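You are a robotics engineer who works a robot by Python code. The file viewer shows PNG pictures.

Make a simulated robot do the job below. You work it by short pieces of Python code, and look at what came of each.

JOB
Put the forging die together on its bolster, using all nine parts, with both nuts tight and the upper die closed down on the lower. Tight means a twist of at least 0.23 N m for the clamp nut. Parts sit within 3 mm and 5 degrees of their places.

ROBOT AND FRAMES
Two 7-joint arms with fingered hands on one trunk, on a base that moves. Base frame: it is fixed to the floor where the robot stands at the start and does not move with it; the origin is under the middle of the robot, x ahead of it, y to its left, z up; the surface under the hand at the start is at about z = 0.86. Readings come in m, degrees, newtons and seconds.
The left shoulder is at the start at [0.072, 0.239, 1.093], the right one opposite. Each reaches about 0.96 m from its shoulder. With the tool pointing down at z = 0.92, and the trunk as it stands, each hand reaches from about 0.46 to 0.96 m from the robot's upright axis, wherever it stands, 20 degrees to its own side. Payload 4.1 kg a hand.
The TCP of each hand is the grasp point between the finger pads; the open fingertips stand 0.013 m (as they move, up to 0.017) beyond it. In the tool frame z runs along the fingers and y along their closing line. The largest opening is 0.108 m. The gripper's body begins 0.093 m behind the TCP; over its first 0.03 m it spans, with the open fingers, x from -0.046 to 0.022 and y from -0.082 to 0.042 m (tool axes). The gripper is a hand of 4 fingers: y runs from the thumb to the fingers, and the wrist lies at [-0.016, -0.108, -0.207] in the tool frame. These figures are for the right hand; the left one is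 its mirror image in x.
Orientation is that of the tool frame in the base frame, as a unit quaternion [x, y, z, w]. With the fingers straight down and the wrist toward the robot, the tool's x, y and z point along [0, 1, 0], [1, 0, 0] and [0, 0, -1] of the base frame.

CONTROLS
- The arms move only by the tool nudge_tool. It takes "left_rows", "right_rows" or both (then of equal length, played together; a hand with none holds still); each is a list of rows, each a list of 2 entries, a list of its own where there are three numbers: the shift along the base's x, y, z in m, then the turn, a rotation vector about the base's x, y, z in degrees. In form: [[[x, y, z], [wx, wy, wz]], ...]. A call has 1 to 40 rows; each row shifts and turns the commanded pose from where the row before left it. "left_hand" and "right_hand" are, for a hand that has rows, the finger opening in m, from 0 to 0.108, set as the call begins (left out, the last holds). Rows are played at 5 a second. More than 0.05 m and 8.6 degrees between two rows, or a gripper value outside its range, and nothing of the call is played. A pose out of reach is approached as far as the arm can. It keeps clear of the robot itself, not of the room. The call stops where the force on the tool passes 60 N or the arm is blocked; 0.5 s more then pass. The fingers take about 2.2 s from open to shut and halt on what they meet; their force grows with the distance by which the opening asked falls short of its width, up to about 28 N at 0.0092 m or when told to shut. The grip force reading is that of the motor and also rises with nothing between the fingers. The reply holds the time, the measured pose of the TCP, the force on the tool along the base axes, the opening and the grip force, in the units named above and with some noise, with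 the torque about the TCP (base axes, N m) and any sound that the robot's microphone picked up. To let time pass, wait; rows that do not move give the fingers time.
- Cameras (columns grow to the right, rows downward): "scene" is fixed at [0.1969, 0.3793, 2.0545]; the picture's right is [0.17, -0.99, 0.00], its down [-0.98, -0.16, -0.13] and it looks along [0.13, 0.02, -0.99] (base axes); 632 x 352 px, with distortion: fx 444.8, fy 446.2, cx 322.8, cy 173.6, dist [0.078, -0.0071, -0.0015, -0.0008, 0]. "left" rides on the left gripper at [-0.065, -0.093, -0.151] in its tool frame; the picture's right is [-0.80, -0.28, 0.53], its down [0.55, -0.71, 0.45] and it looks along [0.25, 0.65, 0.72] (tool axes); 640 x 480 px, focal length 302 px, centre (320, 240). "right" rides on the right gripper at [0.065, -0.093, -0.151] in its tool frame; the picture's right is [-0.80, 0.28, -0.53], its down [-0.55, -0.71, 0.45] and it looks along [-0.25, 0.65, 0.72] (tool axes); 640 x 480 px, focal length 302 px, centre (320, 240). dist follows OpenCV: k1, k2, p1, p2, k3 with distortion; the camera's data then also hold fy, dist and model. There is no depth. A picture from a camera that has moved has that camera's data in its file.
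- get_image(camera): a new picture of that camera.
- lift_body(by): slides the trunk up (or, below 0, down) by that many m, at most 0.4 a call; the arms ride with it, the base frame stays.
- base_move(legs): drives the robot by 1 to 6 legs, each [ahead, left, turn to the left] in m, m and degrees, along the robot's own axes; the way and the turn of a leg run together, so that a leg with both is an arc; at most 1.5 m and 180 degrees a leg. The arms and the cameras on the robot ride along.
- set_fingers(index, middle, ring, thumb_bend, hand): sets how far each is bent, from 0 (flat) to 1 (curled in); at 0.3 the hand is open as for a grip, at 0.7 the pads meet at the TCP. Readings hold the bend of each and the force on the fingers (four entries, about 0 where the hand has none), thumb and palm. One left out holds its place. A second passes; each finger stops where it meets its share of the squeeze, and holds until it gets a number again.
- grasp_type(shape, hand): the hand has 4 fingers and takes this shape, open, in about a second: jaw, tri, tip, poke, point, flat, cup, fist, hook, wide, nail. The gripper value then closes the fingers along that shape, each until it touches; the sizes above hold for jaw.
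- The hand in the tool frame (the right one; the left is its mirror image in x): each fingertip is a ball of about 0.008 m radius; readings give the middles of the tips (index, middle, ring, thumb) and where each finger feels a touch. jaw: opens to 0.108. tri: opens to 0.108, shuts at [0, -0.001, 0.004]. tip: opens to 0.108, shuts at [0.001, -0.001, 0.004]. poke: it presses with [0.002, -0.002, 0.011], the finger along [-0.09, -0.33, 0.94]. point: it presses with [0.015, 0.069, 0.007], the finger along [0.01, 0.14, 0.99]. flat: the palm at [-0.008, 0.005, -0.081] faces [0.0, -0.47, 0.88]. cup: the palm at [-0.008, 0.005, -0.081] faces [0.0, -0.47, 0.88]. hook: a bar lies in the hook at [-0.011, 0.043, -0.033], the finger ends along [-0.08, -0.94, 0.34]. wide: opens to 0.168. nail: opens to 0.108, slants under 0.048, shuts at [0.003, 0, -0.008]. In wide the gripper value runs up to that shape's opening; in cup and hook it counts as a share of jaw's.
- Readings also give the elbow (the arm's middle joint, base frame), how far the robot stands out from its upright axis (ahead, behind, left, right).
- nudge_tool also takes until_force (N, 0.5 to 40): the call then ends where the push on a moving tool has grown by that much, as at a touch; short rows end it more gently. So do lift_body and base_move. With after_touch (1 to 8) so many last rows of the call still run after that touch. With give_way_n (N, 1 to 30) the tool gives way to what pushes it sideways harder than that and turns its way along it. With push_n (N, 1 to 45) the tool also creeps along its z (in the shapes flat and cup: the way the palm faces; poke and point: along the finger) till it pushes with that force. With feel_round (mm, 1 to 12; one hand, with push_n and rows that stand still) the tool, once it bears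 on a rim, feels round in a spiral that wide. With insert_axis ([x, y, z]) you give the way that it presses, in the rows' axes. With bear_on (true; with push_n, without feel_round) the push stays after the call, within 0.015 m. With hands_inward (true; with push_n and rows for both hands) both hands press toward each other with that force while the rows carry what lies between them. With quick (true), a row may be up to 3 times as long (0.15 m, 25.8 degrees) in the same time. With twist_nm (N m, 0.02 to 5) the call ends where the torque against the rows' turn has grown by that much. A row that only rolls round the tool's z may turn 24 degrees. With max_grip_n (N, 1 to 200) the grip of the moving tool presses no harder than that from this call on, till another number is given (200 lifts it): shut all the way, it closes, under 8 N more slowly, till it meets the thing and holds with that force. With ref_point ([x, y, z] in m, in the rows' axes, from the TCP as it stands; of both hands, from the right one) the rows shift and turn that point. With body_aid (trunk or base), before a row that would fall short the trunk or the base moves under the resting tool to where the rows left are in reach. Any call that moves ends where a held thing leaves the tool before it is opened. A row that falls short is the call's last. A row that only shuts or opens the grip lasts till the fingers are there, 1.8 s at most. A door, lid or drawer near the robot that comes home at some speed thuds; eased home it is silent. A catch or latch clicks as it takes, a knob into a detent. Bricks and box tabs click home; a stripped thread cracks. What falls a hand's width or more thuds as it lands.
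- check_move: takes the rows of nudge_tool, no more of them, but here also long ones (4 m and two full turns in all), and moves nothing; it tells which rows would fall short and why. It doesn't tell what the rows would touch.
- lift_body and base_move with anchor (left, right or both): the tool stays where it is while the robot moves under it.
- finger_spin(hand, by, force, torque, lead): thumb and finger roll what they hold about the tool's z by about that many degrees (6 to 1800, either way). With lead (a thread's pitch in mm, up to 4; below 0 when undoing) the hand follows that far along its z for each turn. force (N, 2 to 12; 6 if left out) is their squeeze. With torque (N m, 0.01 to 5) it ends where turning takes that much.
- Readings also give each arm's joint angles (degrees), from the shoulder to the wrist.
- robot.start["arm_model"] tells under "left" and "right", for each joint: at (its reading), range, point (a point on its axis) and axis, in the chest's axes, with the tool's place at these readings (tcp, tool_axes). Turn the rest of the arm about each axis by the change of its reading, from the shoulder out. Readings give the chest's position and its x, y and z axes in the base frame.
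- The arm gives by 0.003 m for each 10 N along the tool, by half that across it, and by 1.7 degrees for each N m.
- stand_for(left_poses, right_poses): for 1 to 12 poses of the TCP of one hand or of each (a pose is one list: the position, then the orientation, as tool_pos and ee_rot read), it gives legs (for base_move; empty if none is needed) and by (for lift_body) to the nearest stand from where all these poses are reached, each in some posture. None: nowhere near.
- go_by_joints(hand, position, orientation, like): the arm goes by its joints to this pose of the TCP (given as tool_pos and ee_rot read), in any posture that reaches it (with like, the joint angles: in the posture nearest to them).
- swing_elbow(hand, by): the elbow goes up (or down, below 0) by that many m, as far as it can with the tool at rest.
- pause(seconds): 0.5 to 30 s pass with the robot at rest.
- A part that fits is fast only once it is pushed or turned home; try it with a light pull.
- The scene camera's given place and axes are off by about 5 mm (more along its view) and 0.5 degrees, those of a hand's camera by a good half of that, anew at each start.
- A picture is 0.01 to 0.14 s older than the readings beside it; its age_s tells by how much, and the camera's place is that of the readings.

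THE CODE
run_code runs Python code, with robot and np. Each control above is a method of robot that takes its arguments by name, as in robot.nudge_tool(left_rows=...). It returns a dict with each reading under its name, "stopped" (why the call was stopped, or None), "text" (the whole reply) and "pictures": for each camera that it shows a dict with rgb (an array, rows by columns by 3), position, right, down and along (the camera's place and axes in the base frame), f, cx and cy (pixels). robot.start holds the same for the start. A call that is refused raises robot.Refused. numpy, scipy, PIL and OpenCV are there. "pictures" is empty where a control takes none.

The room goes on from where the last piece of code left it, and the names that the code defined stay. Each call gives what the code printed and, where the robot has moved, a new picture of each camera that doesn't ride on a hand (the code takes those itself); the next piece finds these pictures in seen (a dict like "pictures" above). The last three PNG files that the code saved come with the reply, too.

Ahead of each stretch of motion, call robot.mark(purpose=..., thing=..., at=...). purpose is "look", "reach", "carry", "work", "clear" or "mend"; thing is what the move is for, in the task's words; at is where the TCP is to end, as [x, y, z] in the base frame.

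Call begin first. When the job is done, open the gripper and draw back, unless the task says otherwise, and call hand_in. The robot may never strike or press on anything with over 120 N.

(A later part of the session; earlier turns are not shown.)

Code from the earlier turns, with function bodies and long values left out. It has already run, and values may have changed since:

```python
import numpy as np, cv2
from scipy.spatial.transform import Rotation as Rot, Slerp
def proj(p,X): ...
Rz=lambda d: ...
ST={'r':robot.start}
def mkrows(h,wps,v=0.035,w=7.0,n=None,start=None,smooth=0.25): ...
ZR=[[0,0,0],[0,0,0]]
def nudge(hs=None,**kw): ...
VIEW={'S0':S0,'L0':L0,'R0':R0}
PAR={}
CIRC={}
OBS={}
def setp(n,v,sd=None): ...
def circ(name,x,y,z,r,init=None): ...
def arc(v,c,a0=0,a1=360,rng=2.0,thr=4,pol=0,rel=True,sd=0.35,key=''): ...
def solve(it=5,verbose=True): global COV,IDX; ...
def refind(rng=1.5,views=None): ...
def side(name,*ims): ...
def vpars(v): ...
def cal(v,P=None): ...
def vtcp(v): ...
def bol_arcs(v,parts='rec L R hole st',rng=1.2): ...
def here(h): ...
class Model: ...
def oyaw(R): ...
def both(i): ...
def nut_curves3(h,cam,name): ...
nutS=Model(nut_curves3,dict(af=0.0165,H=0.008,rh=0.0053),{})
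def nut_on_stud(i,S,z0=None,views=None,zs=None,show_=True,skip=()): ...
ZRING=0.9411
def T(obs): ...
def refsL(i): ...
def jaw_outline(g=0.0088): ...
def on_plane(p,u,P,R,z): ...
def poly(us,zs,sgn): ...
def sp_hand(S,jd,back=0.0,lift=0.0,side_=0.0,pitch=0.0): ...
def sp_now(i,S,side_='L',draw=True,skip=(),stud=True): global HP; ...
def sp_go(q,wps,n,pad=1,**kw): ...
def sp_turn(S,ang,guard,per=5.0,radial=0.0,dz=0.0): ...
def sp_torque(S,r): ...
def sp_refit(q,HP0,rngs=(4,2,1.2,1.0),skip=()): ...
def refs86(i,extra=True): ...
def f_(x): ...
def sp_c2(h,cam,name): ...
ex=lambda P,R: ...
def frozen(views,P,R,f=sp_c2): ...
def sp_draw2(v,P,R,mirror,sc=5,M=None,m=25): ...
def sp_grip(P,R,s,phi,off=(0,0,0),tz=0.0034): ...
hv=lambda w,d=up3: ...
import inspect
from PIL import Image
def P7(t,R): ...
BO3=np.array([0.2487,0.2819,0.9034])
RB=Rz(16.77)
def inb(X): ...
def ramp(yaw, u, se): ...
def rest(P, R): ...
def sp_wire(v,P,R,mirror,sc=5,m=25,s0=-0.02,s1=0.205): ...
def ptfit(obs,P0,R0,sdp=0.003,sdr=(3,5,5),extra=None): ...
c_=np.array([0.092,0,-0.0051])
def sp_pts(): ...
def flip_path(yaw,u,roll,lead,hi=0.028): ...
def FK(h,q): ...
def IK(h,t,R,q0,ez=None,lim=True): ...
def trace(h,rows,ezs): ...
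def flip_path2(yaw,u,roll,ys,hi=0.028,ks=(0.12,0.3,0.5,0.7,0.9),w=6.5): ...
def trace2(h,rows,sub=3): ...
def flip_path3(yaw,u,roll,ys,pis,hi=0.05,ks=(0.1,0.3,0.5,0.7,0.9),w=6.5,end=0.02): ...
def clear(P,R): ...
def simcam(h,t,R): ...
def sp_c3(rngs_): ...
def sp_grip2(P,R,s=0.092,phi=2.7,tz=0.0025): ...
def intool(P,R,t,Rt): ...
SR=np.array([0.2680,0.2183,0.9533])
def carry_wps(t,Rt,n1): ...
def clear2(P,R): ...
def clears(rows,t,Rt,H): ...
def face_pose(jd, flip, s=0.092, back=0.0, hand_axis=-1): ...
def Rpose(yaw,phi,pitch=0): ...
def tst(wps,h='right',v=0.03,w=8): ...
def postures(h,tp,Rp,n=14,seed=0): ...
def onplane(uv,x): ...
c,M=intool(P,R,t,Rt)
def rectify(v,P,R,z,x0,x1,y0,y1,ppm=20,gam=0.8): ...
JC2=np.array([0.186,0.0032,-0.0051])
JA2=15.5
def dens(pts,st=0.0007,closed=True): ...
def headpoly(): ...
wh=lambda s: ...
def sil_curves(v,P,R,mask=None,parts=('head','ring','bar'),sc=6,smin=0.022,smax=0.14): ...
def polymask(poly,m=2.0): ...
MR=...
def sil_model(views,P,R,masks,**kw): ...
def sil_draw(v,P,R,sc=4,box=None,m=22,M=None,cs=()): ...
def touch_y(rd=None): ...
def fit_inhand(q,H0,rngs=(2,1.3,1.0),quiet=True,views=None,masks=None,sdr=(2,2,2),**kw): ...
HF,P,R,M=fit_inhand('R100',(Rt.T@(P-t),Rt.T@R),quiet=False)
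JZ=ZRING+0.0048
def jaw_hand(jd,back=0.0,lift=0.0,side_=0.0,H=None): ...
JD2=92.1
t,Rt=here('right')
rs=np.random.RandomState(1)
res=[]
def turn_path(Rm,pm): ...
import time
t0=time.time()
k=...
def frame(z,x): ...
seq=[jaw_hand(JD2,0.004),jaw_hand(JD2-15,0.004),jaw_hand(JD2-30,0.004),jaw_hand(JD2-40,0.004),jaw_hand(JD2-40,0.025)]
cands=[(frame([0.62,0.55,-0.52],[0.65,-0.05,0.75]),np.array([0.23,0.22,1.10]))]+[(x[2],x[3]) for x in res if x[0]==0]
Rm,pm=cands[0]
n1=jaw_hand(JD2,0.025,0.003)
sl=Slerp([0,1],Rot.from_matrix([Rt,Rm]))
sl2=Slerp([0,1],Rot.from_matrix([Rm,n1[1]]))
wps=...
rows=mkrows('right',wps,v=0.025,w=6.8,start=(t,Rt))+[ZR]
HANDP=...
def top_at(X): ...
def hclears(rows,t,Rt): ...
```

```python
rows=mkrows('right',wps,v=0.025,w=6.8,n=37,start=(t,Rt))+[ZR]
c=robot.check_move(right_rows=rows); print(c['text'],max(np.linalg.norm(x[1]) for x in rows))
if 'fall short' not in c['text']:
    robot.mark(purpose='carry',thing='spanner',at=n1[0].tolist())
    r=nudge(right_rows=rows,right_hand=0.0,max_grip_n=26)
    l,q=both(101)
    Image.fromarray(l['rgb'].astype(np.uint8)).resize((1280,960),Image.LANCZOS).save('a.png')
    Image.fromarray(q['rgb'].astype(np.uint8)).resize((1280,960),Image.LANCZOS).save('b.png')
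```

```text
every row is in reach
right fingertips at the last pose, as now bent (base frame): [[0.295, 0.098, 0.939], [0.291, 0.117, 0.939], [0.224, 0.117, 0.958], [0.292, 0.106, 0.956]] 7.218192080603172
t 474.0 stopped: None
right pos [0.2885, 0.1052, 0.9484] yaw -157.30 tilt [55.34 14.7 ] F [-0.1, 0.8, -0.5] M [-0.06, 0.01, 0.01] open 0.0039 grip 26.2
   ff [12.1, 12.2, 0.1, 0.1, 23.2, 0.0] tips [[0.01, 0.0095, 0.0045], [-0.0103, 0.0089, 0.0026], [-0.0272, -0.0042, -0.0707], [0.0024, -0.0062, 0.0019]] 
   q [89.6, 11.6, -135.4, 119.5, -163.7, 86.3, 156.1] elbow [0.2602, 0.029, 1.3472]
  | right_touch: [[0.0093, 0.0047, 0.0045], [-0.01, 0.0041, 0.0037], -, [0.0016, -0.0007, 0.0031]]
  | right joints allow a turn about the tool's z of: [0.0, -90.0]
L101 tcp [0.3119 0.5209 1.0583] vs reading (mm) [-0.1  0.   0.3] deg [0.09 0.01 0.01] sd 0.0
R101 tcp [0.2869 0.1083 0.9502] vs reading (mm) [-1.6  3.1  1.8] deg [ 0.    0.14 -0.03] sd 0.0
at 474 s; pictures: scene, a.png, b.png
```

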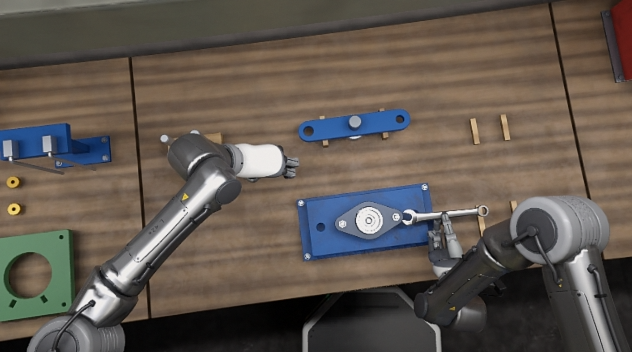

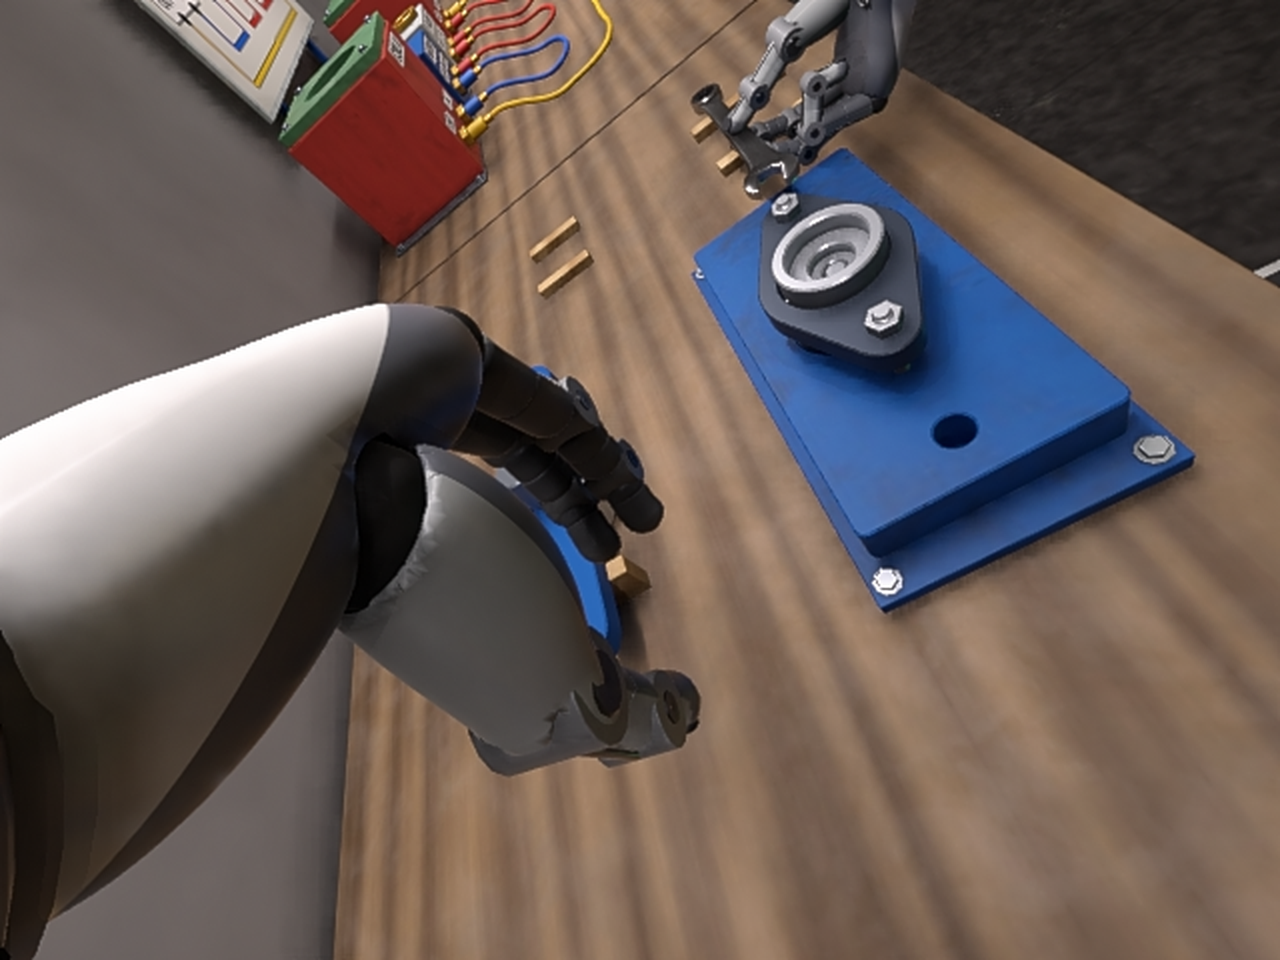

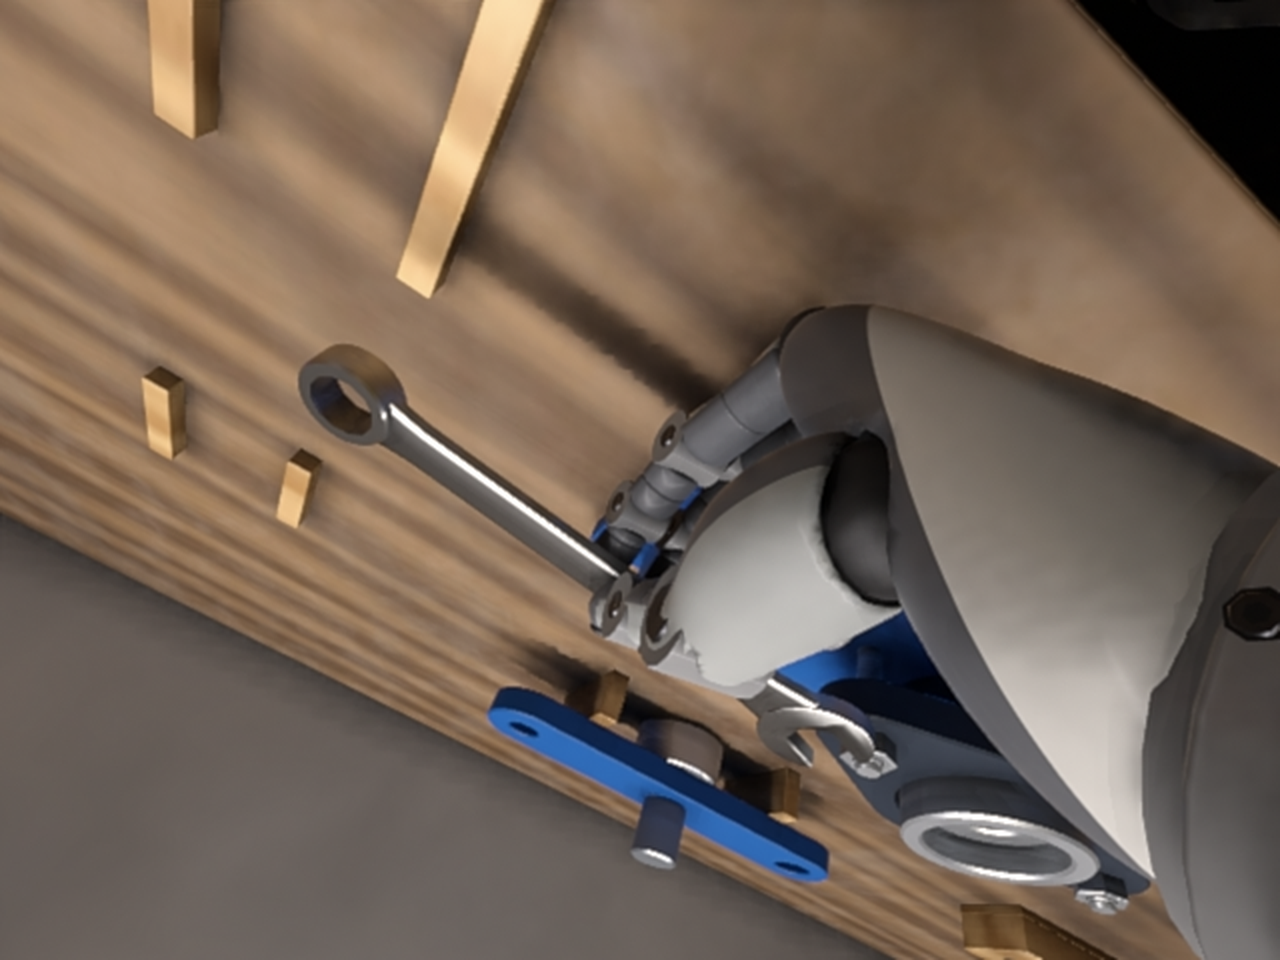

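```python
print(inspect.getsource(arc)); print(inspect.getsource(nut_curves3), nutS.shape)
t,Rt=vtcp('R101')
obs=[('R101',np.array([0,0,-0.010]),(170,201.5)),('R101',np.r_[headpoly()[0],-0.0078],(431,381)),('R101',np.r_[headpoly()[6],-0.0078],(405,382))]
P,R=ptfit(obs,t+Rt@HF[0],Rt@HF[1],sdp=0.002,sdr=(2,5,5),extra=lambda P,R:np.array([((Rt.T@(P+R@[0.098,0,-0.0051]-t))[1]-0.0016)/0.0004]))
HF,P,R,M=fit_inhand('R101',(Rt.T@(P-t),Rt.T@R),quiet=False)
side('a.png',sil_draw('R101',P,R,4,box=(130,160,580,465),M=M,cs=['st.R','st.L','up.knob','up.hL','up.hR'])); side('b.png',sil_draw('L101',P,R,10,box=(335,30,445,135),cs=['st.R']))
```

```text
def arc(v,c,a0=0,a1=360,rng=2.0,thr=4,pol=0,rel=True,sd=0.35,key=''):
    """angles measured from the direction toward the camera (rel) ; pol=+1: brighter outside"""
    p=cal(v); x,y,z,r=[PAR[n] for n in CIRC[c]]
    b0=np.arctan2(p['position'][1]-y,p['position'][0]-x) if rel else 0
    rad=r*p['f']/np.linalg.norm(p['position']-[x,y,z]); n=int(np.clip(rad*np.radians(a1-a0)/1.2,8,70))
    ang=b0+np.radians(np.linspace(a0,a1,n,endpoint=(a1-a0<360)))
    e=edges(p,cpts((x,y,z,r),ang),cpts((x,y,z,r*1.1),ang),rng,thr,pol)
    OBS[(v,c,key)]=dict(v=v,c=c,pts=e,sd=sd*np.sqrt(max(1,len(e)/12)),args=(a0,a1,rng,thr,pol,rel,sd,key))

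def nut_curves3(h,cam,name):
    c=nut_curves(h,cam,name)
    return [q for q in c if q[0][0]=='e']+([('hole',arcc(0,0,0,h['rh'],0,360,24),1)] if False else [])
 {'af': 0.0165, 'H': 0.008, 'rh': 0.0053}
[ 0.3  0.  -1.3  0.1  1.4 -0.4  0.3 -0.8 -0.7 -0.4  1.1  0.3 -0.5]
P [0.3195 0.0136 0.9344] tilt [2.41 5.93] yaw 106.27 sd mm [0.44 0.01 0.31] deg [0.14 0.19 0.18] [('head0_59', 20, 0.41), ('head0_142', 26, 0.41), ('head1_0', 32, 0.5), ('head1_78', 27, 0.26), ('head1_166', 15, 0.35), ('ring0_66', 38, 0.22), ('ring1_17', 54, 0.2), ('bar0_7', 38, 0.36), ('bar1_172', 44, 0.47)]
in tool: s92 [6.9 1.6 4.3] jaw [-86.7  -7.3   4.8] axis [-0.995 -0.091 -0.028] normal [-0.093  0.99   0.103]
at 474 s; pictures: a.png, b.png
```

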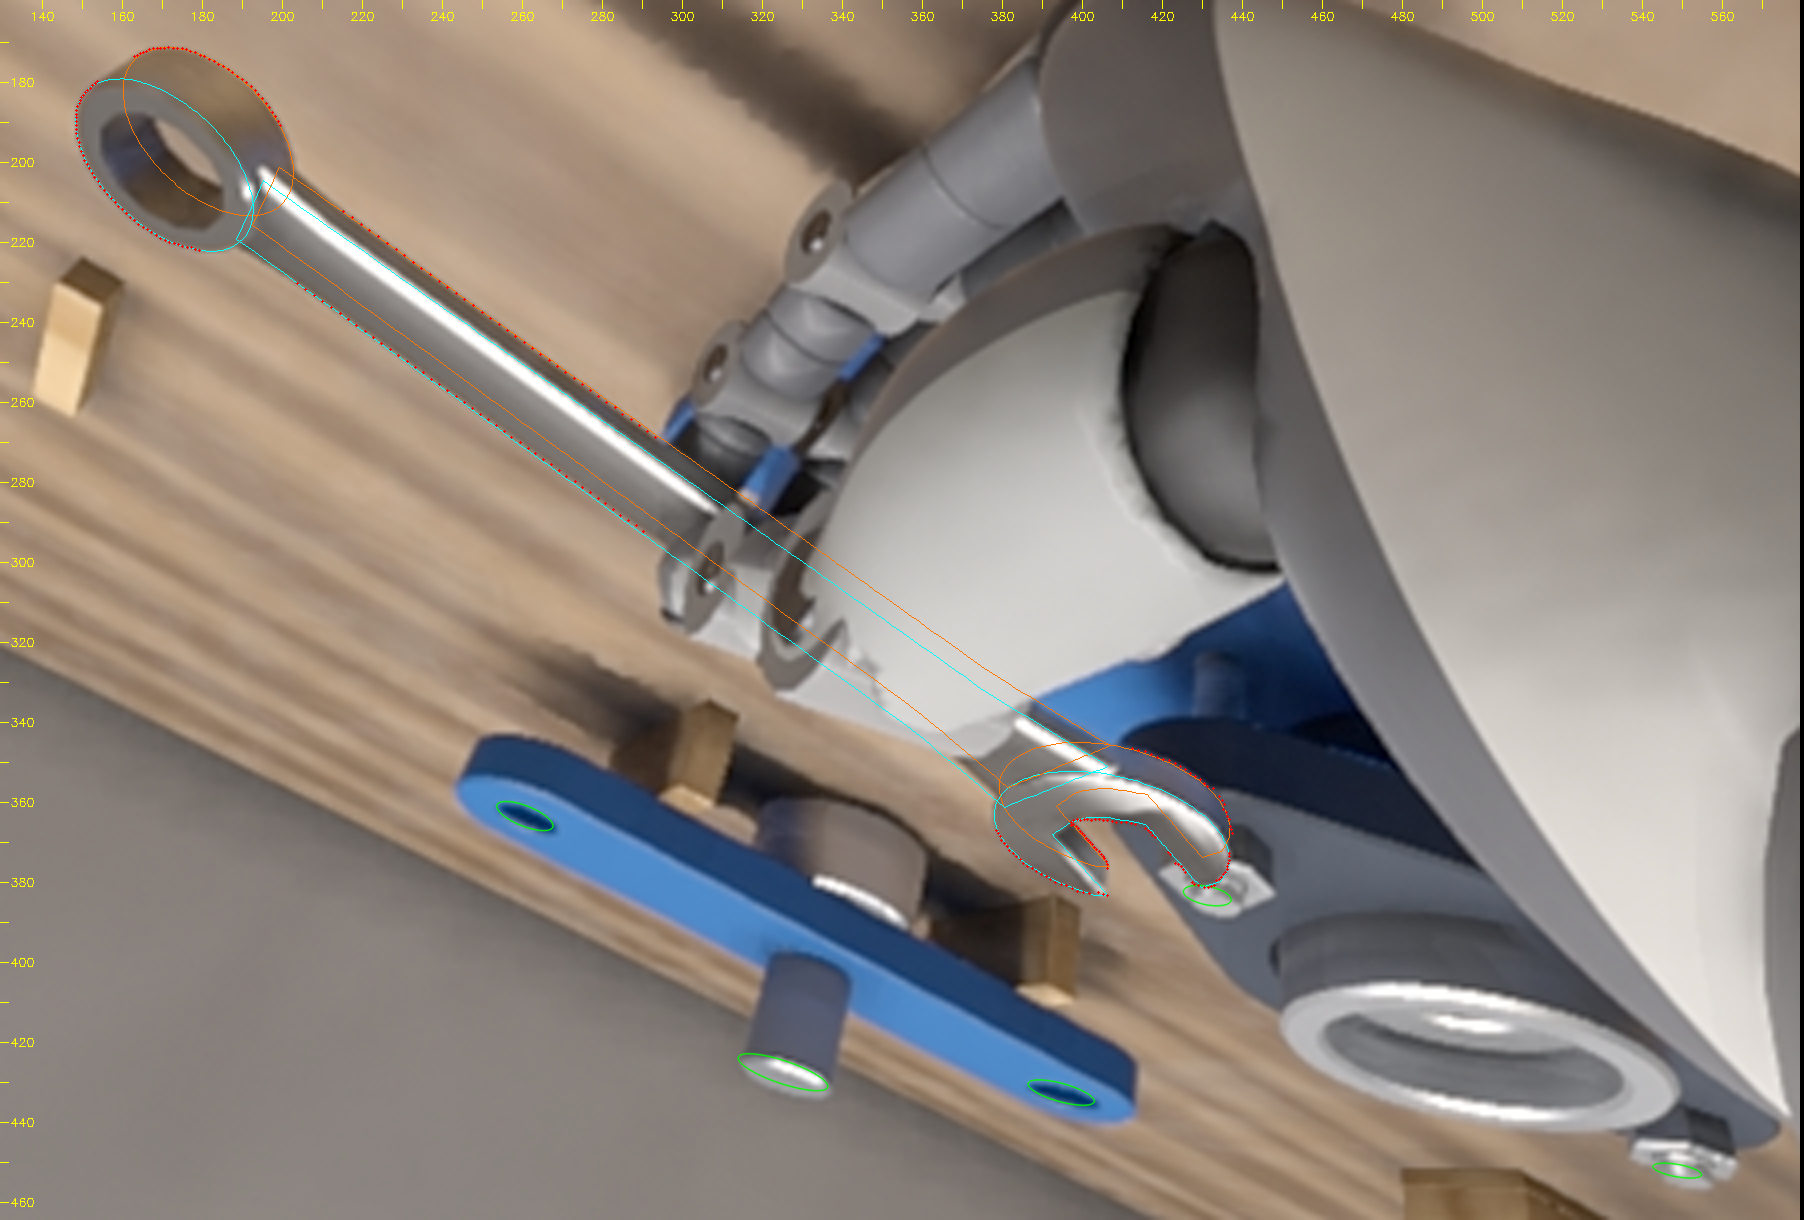

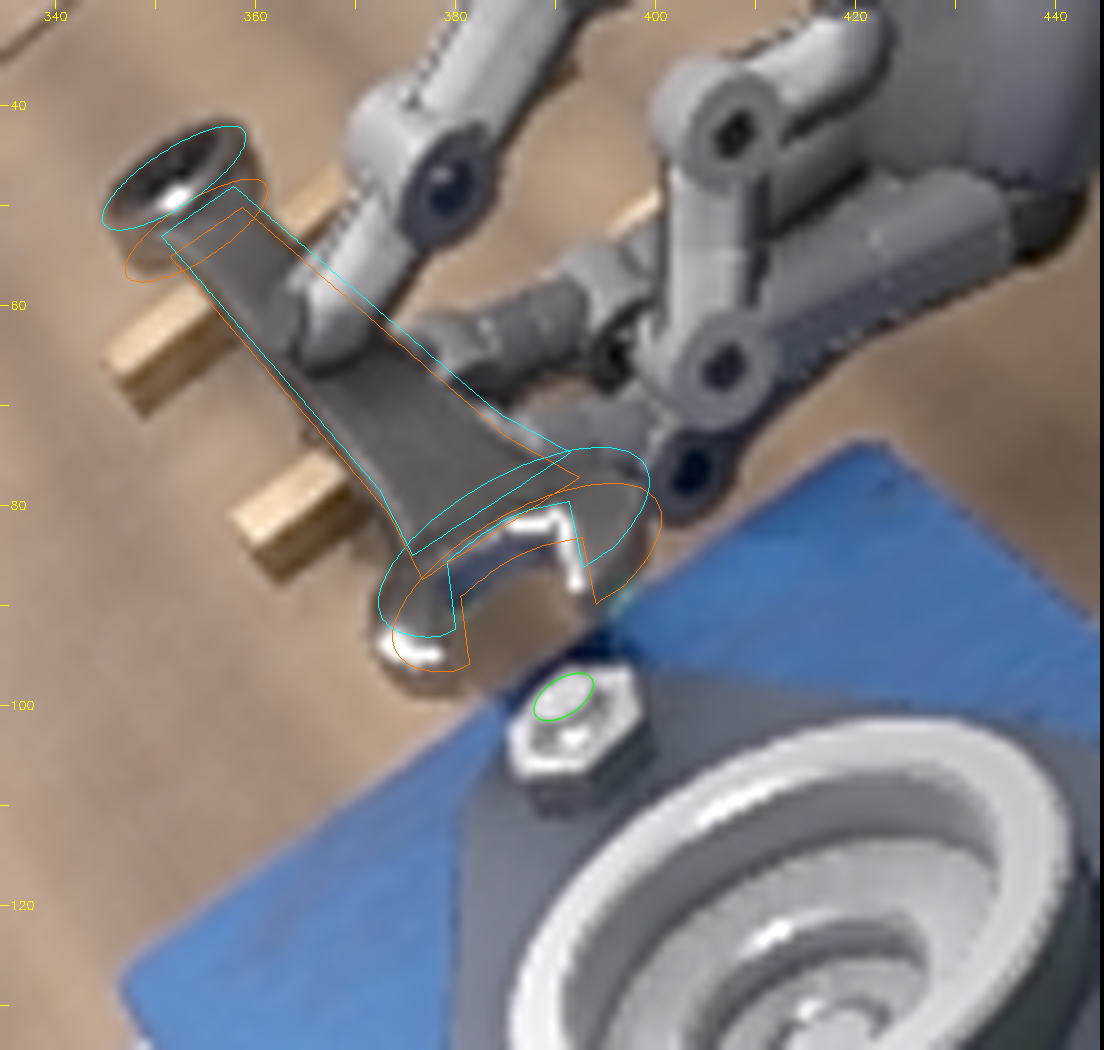

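```python
for n_,v_,s_ in (('d3.x',0.2488,None),('d3.y',0.2808,None),('d3.zf',0.9552,None),('d3.zn',0.9547,None),('d3.r',0.03216,None)): setp(n_,v_)
circ('d3.far','d3.x','d3.y','d3.zf','d3.r'); circ('d3.near','d3.x','d3.y','d3.zn','d3.r')
def die_arcs(v,rng=2.0,far=(105,255),near=(-70,70)):
    if far: arc(v,'d3.far',*far,rng,pol=-1)
    if near: arc(v,'d3.near',*near,rng,pol=-1)
for v in ('L95','L101'): die_arcs(v)
die_arcs('R101',3.5); die_arcs('R86',2.5)
arc('L101','st.L',0,360,1.5,pol=-1); arc('L101','st.R',110,250,1.5,pol=-1); bol_arcs('L101','L',1.5)
arc('R101','up.hR',0,360,2); arc('R101','up.hL',0,360,2); arc('R101','up.knob',110,250,3,pol=-1); arc('R101','st.R',110,250,4,pol=-1); arc('R101','st.L',110,250,4,pol=-1)
solve(2,verbose=False); refind(1.2,['L95','L101','R101','R86']); solve(1,verbose=16)
print([round(PAR[k],4) for k in ('d3.x','d3.y','d3.zf','d3.zn','d3.r')],[round(PAR[n],4) for n in CIRC['st.R']],[round(PAR[f'R101.t{i}']*1e3,2) for i in range(3)],[round(np.degrees(PAR[f'R101.r{i}']),2) for i in range(3)])
print(vtcp('R101')[0],VIEW['R101']['tcp'],VIEW['R101']['rd'])
t,Rt=vtcp('R101'); P,R=t+Rt@HF[0],Rt@HF[1]
side('a.png',sil_draw('R101',P,R,7,box=(370,335,575,465),cs=['st.R','st.L','d3.far','d3.near'])); side('b.png',sil_draw('L101',P,R,9,box=(335,30,455,160),cs=['st.R','d3.far','d3.near']))
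```

```text
L95/d3.near:0.39(50) L101/d3.far:0.27(54) L101/d3.near:0.39(49) R101/d3.far:0.74(48) R101/d3.near:0.29(66) R86/d3.far:0.33(66) R86/d3.near:0.26(61) L101/st.L:0.45(14) L101/st.R:0.26(8) L101/bo.pLi:0.20(22) L101/bo.pL:0.10(13) R101/up.hR:0.56(33) R101/up.hL:0.43(33) R101/up.knob:0.48(6) R101/st.R:0.36(4) R101/st.L:0.56(3)
[np.float64(0.2488), np.float64(0.2822), np.float64(0.956), np.float64(0.9555), np.float64(0.0327)] [np.float64(0.2681), np.float64(0.2183), np.float64(0.9539), np.float64(0.0041)] [np.float64(-0.35), np.float64(-0.4), np.float64(-0.22)] [np.float64(0.05), np.float64(0.01), np.float64(0.07)]
[0.2877 0.1059 0.9491] [0.2869 0.1083 0.9502] [0.2885 0.1052 0.9484]
at 474 s; pictures: a.png, b.png
```

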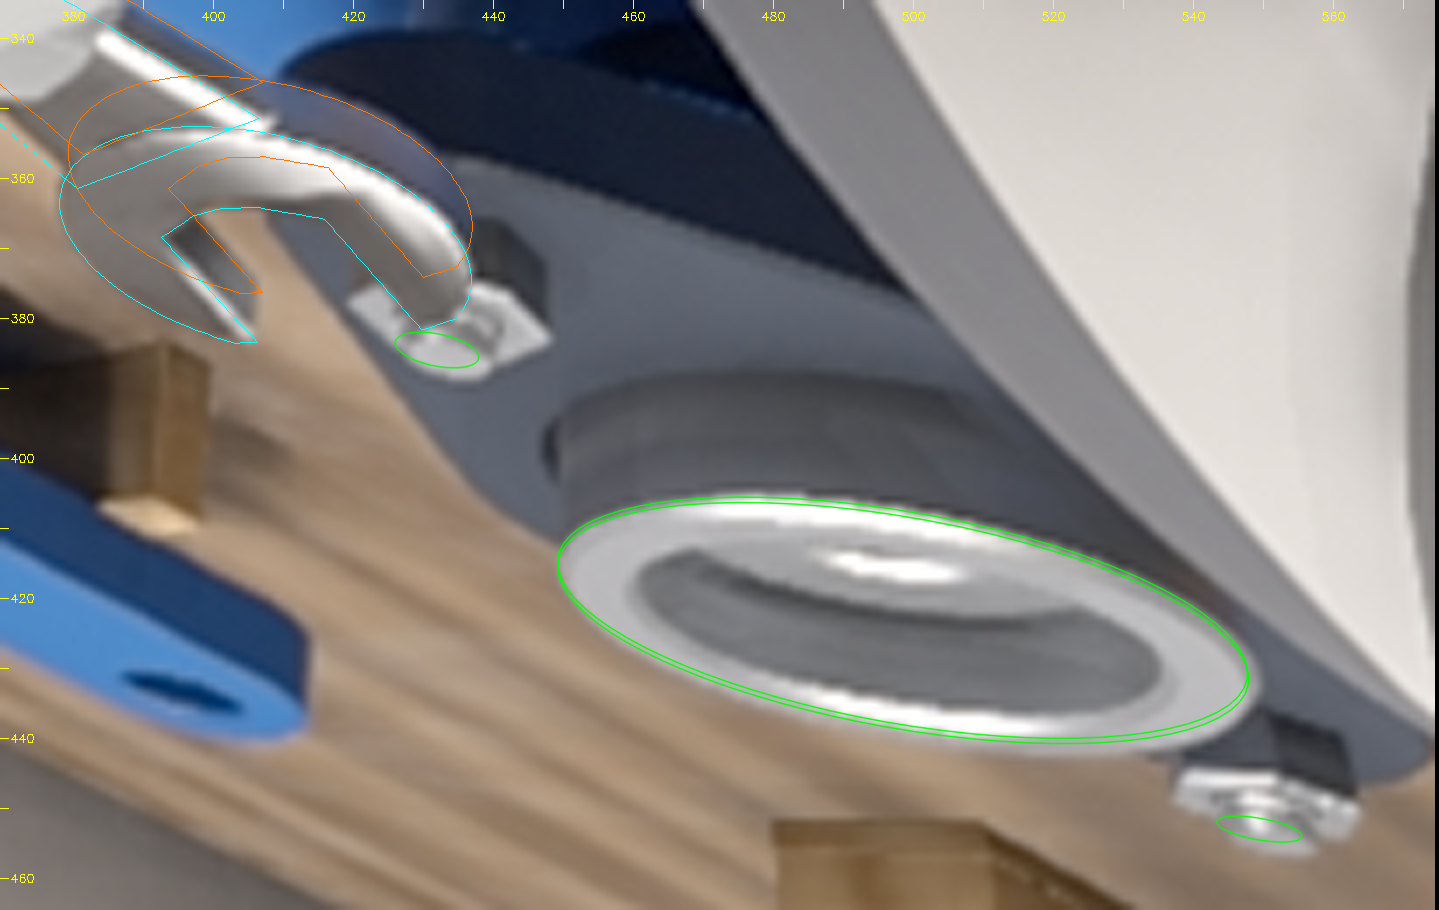

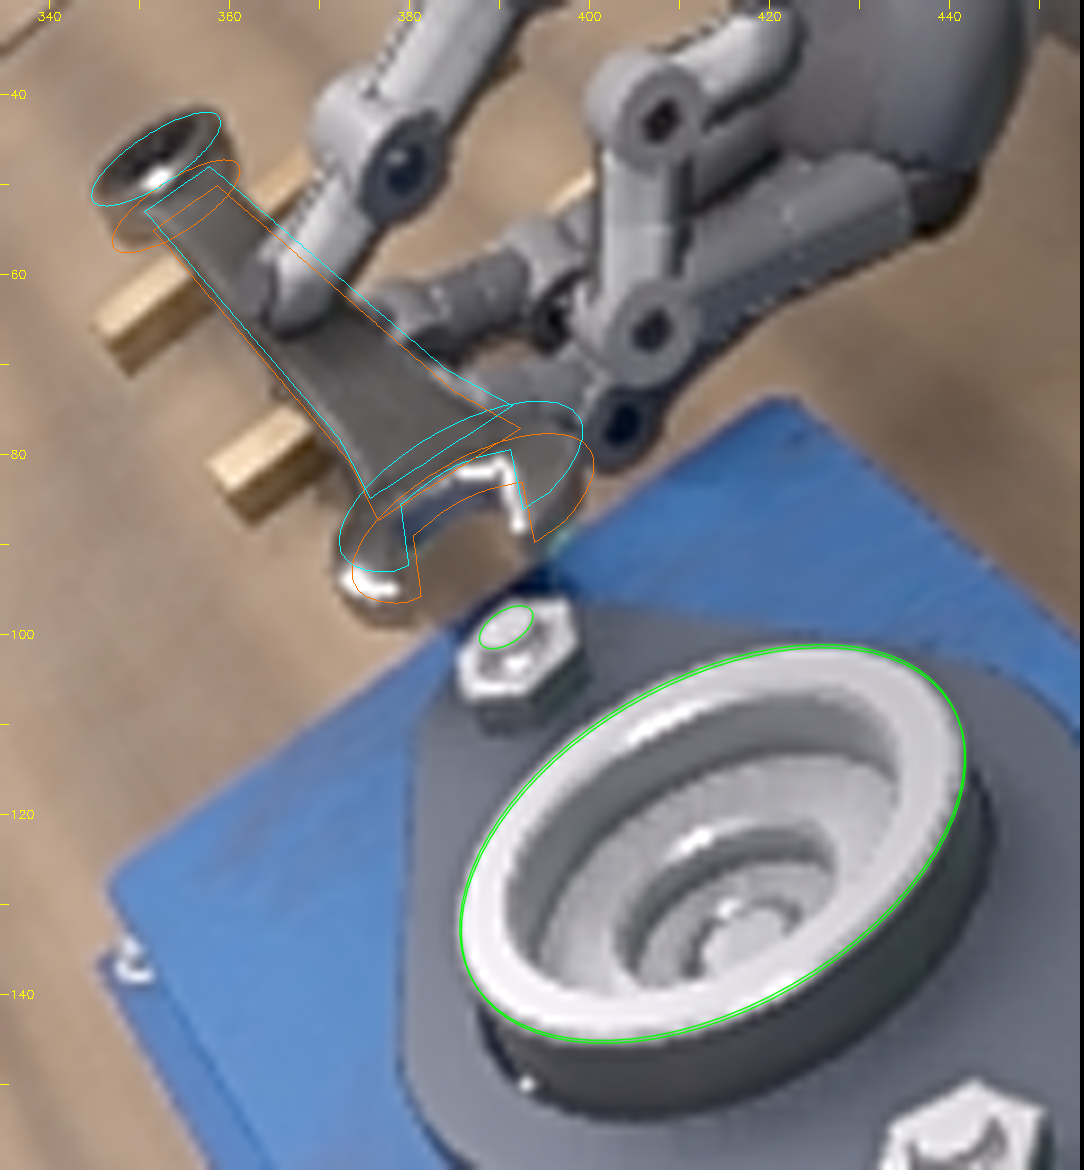

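```python
def loosen(v,sd=0.002,sr=0.3):
    vpars(v)
    for i in range(3): setp(f'{v}.t{i}',0,sd); setp(f'{v}.r{i}',0,np.radians(sr))
def regR(v,rng=3.0):
    loosen(v)
    for k in range(2):
        die_arcs(v,rng); arc(v,'up.hR',0,360,rng); arc(v,'up.hL',0,360,rng); arc(v,'st.R',110,250,rng,pol=-1); arc(v,'st.L',110,250,rng,pol=-1)
        solve(1,verbose=False); rng=1.8
    refind(1.2,[v]); solve(1,verbose=7); print(vtcp(v)[0],VIEW[v]['tcp'],VIEW[v]['rd'])
OBS.pop(('R101','up.knob',''),None); regR('R101')
ML=lambda u:False
def fit_both(i,H0,maskL=None,quiet=False):
    q,l=f'R{i}',f'L{i}'; t,Rt=vtcp(q); P,R=t+Rt@H0[0],Rt@H0[1]
    def ex(P,R):
        a=Rt.T@(P+R@[0.0,0,-0.0051]-t); d=Rt.T@R[:,0]; x=a-d*a[0]/d[0]; return np.array([(x[1]-0.0016)/0.0007])
    for it,rg in enumerate(((2.5,2.0),(1.8,1.3),(1.2,1.0))):
        C={'right':sil_curves(q,P,R,MR),'left':sil_curves(l,P,R,maskL,parts=('head',))}
        M=Model(lambda h,cam,name:C.get(name,[]),{},{}); P,R=M.fit([q,l],P,R,sd_p=(0.002,)*3,sd_r=(2,2,2),rngs=rg,thr=3,quiet=quiet or it<2,extra=ex)
    H=(Rt.T@(P-t),Rt.T@R); Jw=P+R@JC2; jd=oyaw(R)-JA2; e=Rz(jd).T@(Jw-[SR[0],SR[1],ZRING])
    print('in tool: s92',((H[0]+H[1]@c_)*1e3).round(1),'jaw',((H[0]+H[1]@JC2)*1e3).round(1),'normal',H[1][:,2].round(3))
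    print('jaw dir %.1f'%jd,'along,side,height over ring',(e*1e3).round(1),'pitch up %.1f roll %.1f'%tuple(np.degrees([R[2,0],R[2,1]])))
    return H,P,R,M
SR=np.array([PAR[n] for n in CIRC['st.R'][:3]])
H,P,R,M=fit_both(101,HF,lambda u:u[0]>383 and u[1]<79)
side('a.png',sil_draw('R101',P,R,7,box=(370,335,575,465),M=M,cs=['st.R','st.L','d3.far'])); side('b.png',sil_draw('L101',P,R,12,box=(340,35,425,120),M=M,cs=['st.R']))
```

```text
L101/st.R:0.27(8) L101/bo.pLi:0.19(22) L101/bo.pL:0.11(13) R101/up.hR:0.41(35) R101/up.hL:0.40(34) R101/st.R:0.10(9) R101/st.L:0.50(4)
[0.289  0.1054 0.9481] [0.2869 0.1083 0.9502] [0.2885 0.1052 0.9484]
P [0.317  0.0125 0.9357] tilt [1.07 4.41] yaw 104.79 sd mm [0.07 0.06 0.  ] deg [0.06 0.2  0.03] [('head0_60', 19, 0.21), ('head0_142', 11, 0.58), ('head1_0', 36, 0.32), ('head1_78', 24, 0.75), ('head1_165', 15, 0.33), ('ring0_65', 39, 0.19), ('ring1_17', 53, 0.26), ('bar0_7', 37, 0.18), ('bar1_173', 43, 0.4), ('head0_0', 7, 0.13), ('head0_28', 65, 0.41), ('head0_154', 25, 0.41), ('head1_0', 14, 0.19), ('head1_92', 14, 0.46)]
in tool: s92 [5.6 0.7 3.2] jaw [-88.1  -6.5   6.4] normal [-0.074  0.995  0.071]
jaw dir 89.3 along,side,height over ring [-25.9  -4.8  12.8] pitch up 4.0 roll 2.2
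at 474 s; pictures: a.png, b.png
```

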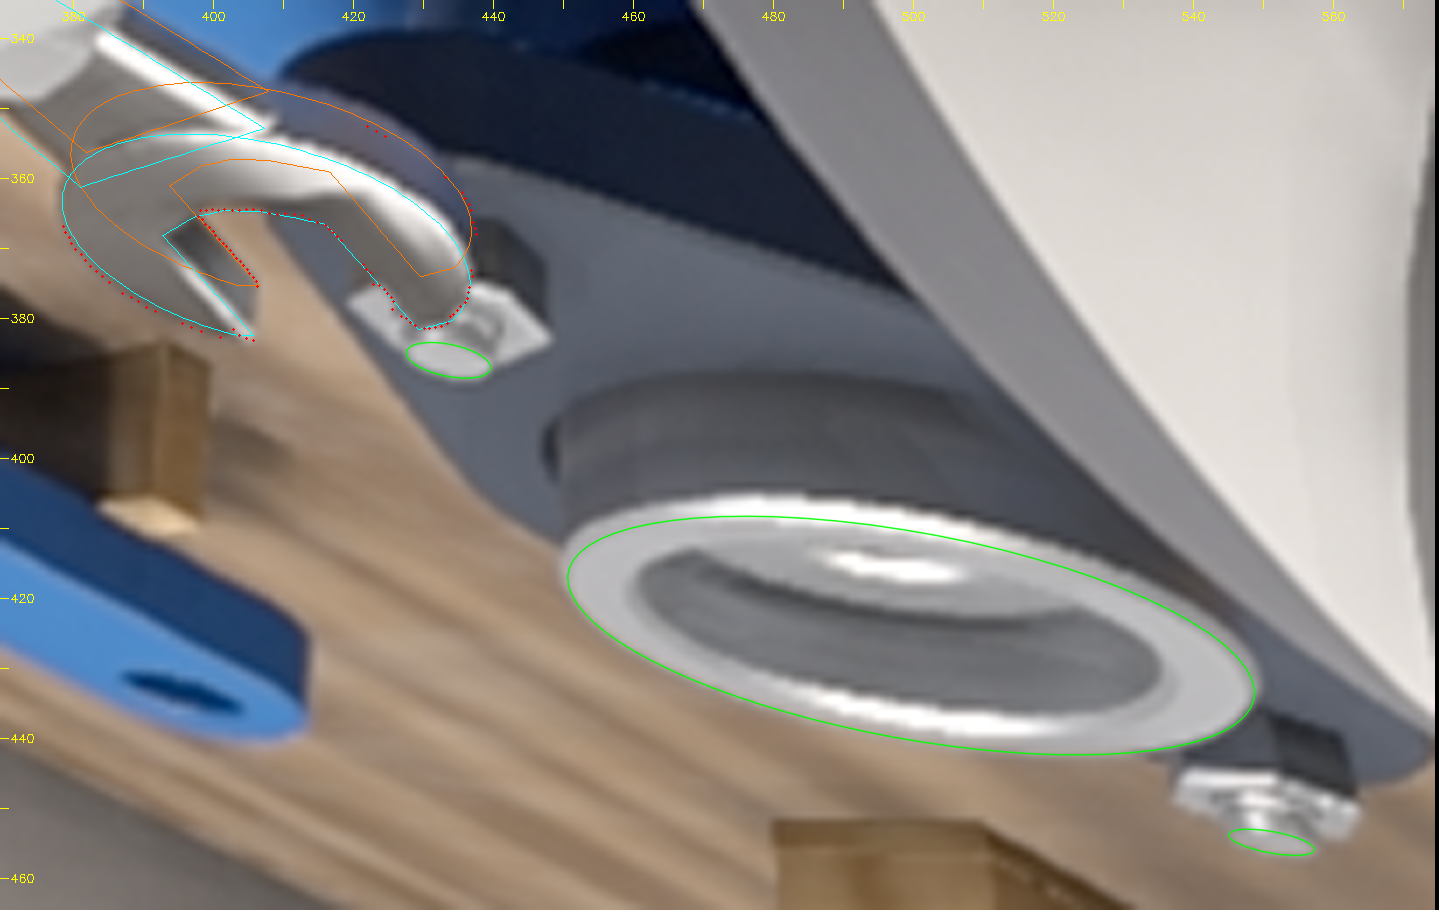

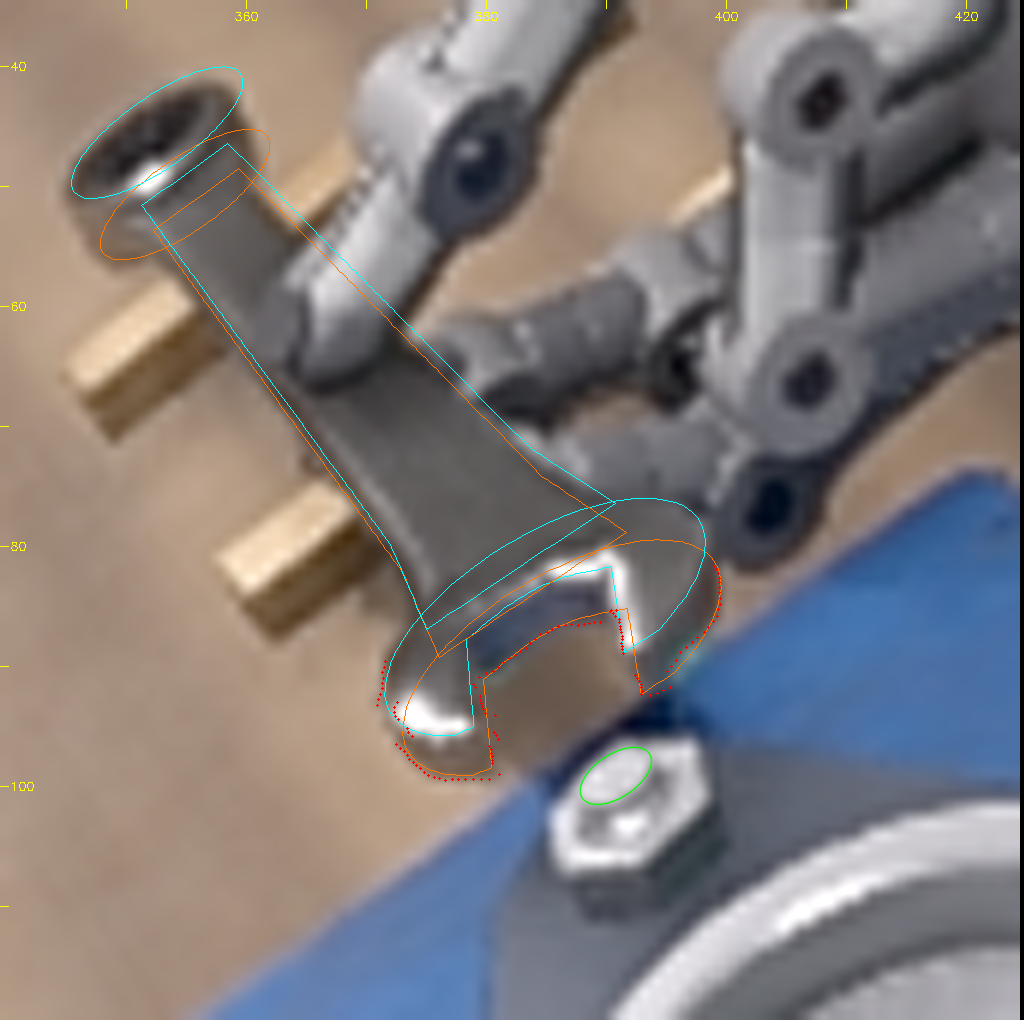

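```python
def part_px(v,P,R,part,X,mask,rngs=(2.5,1.8,1.2,1.0)):
    for it in range(2):
        C=sil_curves(v,P,R,mask,parts=(part,)); M=Model(lambda h,cam,name:C,{},{}); P,R=M.fit([v],P,R,sd_p=(0.003,)*3,sd_r=(0.03,0.03,0.03),rngs=rngs[2*it:2*it+2],thr=3,quiet=True)
    return proj(cal(v),P+R@X),P,R,M
def tri_sp(i,P,R,maskL=None,draw=True):
    q,l=f'R{i}',f'L{i}'; RC=np.array([0,0,-0.005]); o={}; ims={}
    for part,X in (('head',JC2),('ring',RC)):
        ob=[]
        for v,mk in ((q,MR),(l,maskL if part=='head' else None)):
            u,Pv,Rv,M=part_px(v,P,R,part,X,mk); ob.append((v,u))
            if draw: w=36 if v==q else 20; ims[(v,part)]=sil_draw(v,Pv,Rv,6 if v==q else 11,box=(int(u[0])-w,max(0,int(u[1])-w),int(u[0])+w,int(u[1])+w),M=M)
        o[part]=T(ob)
    d=o['head']-o['ring']; loc=JC2-RC; yaw=np.degrees(np.arctan2(d[1],d[0]))+np.degrees(np.arctan2(loc[1],loc[0])); pit=np.degrees(np.arcsin(d[2]/np.linalg.norm(d)))
    roll=np.degrees(np.arcsin(R[2,1])); Rn=Rz(yaw)@Rot.from_euler('y',-pit,degrees=True).as_matrix()@Rot.from_euler('x',180-roll,degrees=True).as_matrix()
    jd=yaw-JA2; e=Rz(jd).T@(o['head']-[SR[0],SR[1],ZRING])
    print('length ratio %.3f'%(np.linalg.norm(d)/np.linalg.norm(loc)),'jaw dir %.1f'%jd,'along,side,height',(e*1e3).round(1),'pitch %.1f roll %.1f'%(pit,roll))
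    if draw: side('a.png',*ims.values())
    return o['head']-Rn@JC2,Rn
P,R=tri_sp(101,P,R,lambda u:u[0]>383 and u[1]<79)
t,Rt=vtcp('R101'); print(proj(cal('L101'),t+Rt@np.array(ST['r']['right_fingertips'][3])),(Rt.T@(P+R@c_-t)*1e3).round(1))
Pn,Rn=nut_on_stud(0,SR,views=['R93','L101','R88'],zs=np.arange(-0.005,-0.003,0.0005),show_=False)
```

```text
[0.2729 0.1921 0.9537] [[-0.0, 0.0], [0.0, 0.0]]
[0.3187 0.012  0.9397] [[-0.2, 0.1], [0.1, 0.0]]
length ratio 1.002 jaw dir 89.8 along,side,height [-26.1  -4.9  12.6] pitch 4.3 roll 2.2
[367.5879  61.5457] [5.8 1.4 4.2]
coarse 118.5 -4.0 57
P [0.2681 0.2182 0.9494] tilt [-5.47  2.86] yaw 59.13 sd mm [0.07 0.05 0.09] deg [0.62 0.54 0.83] [('e0', 9, 0.46), ('e1', 9, 0.24), ('e2', 9, 0.15), ('e3', 9, 0.51), ('e4', 9, 0.22), ('e5', 9, 0.12), ('e0', 9, 0.31), ('e1', 9, 0.14), ('e2', 9, 0.21), ('e3', 9, 0.51), ('e4', 9, 0.33), ('e5', 9, 0.31), ('e0', 8, 0.47), ('e1', 9, 0.27), ('e2', 9, 0.12), ('e3', 9, 0.48), ('e4', 9, 0.11), ('e5', 9, 0.08)]
nut top - stud top (mm) [-0.06 -0.06 -4.34] yaw mod 60: 59.1
at 474 s; pictures: a.png
```

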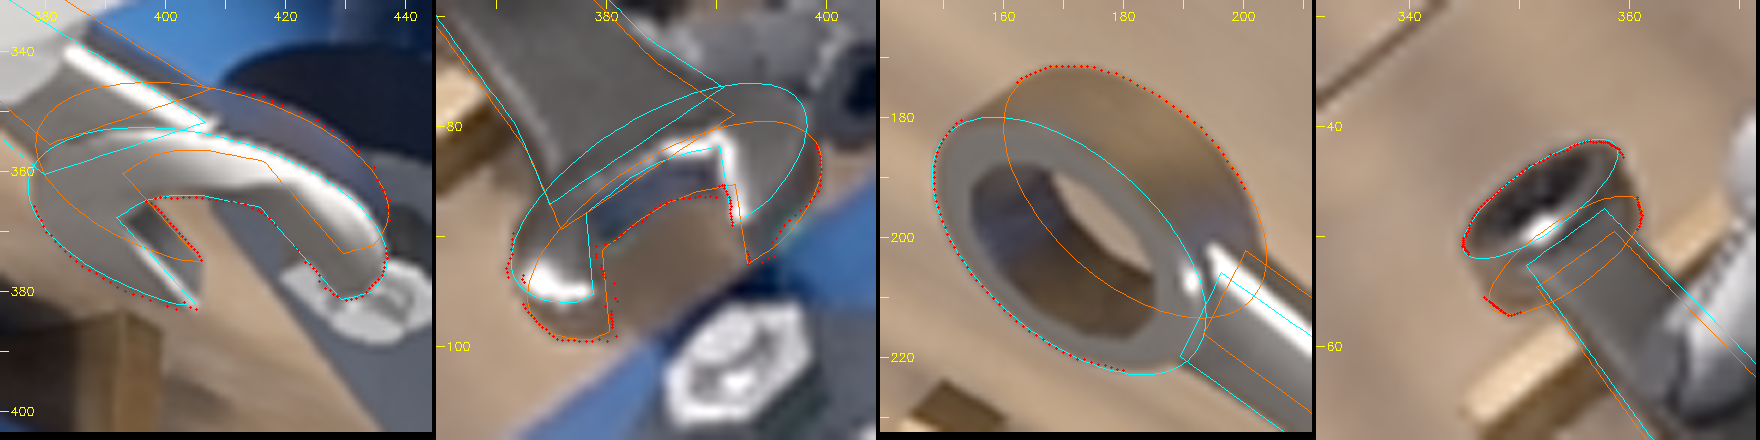

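```python
ims=[]
for v in ('R93','R88','R89','L101','L95','R86','R101','L68','L70'):
    try:
        o=[]
        for y0 in (-2,4):
            Pn,Rn=nutS.fit([v],SR+[0,0,-0.0042],Rz(y0),sd_p=(0.0007,0.0007,0.0005),sd_r=(0.05,0.05,8),rngs=(1.3,1.0,1.0),quiet=True); o.append(round(oyaw(Rn),1))
        print(v,o,((Pn-SR)*1e3).round(1),round(np.linalg.norm(cal(v)['position']-SR),3))
    except Exception as e: print(v,e)
for v in ('R93','R101','L101'):
    im,f=rectify(v,SR*[1,1,0],np.eye(3),0.9494,-0.016,0.016,-0.016,0.016,16,gam=1.0)
    a=np.radians(np.arange(7)*60+30+1.0); cv2.polylines(im,[f(np.c_[np.cos(a),np.sin(a)]*0.0085/np.cos(np.pi/6))],False,(0,255,0),1); ims.append(im)
side('a.png',*ims)
```

```text
R93 [np.float64(8.0), np.float64(-6.0)] [-0.5 -0.  -3.8] 0.319
R88 [np.float64(7.5), np.float64(-6.2)] [-0.5 -0.  -3.8] 0.319
R89 [np.float64(8.8), np.float64(-5.3)] [-1.  -0.4 -3.9] 0.319
L101 [np.float64(5.1), np.float64(-9.1)] [ 0.2  0.2 -4. ] 0.449
L95 [np.float64(7.0), np.float64(-3.2)] [ 0.1  0.2 -4.1] 0.449
R86 [np.float64(2.9), np.float64(-0.3)] [-0.6  0.5 -4.2] 0.379
R101 [np.float64(-20.9), np.float64(-18.6)] [-0.2 -0.  -3.9] 0.255
L68 [np.float64(9.3), np.float64(10.8)] [-0.8 -1.  -2.3] 0.177
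L70 [np.float64(1.2), np.float64(1.2)] [-0.1 -0.2 -5.1] 0.165
at 474 s; pictures: a.png
```

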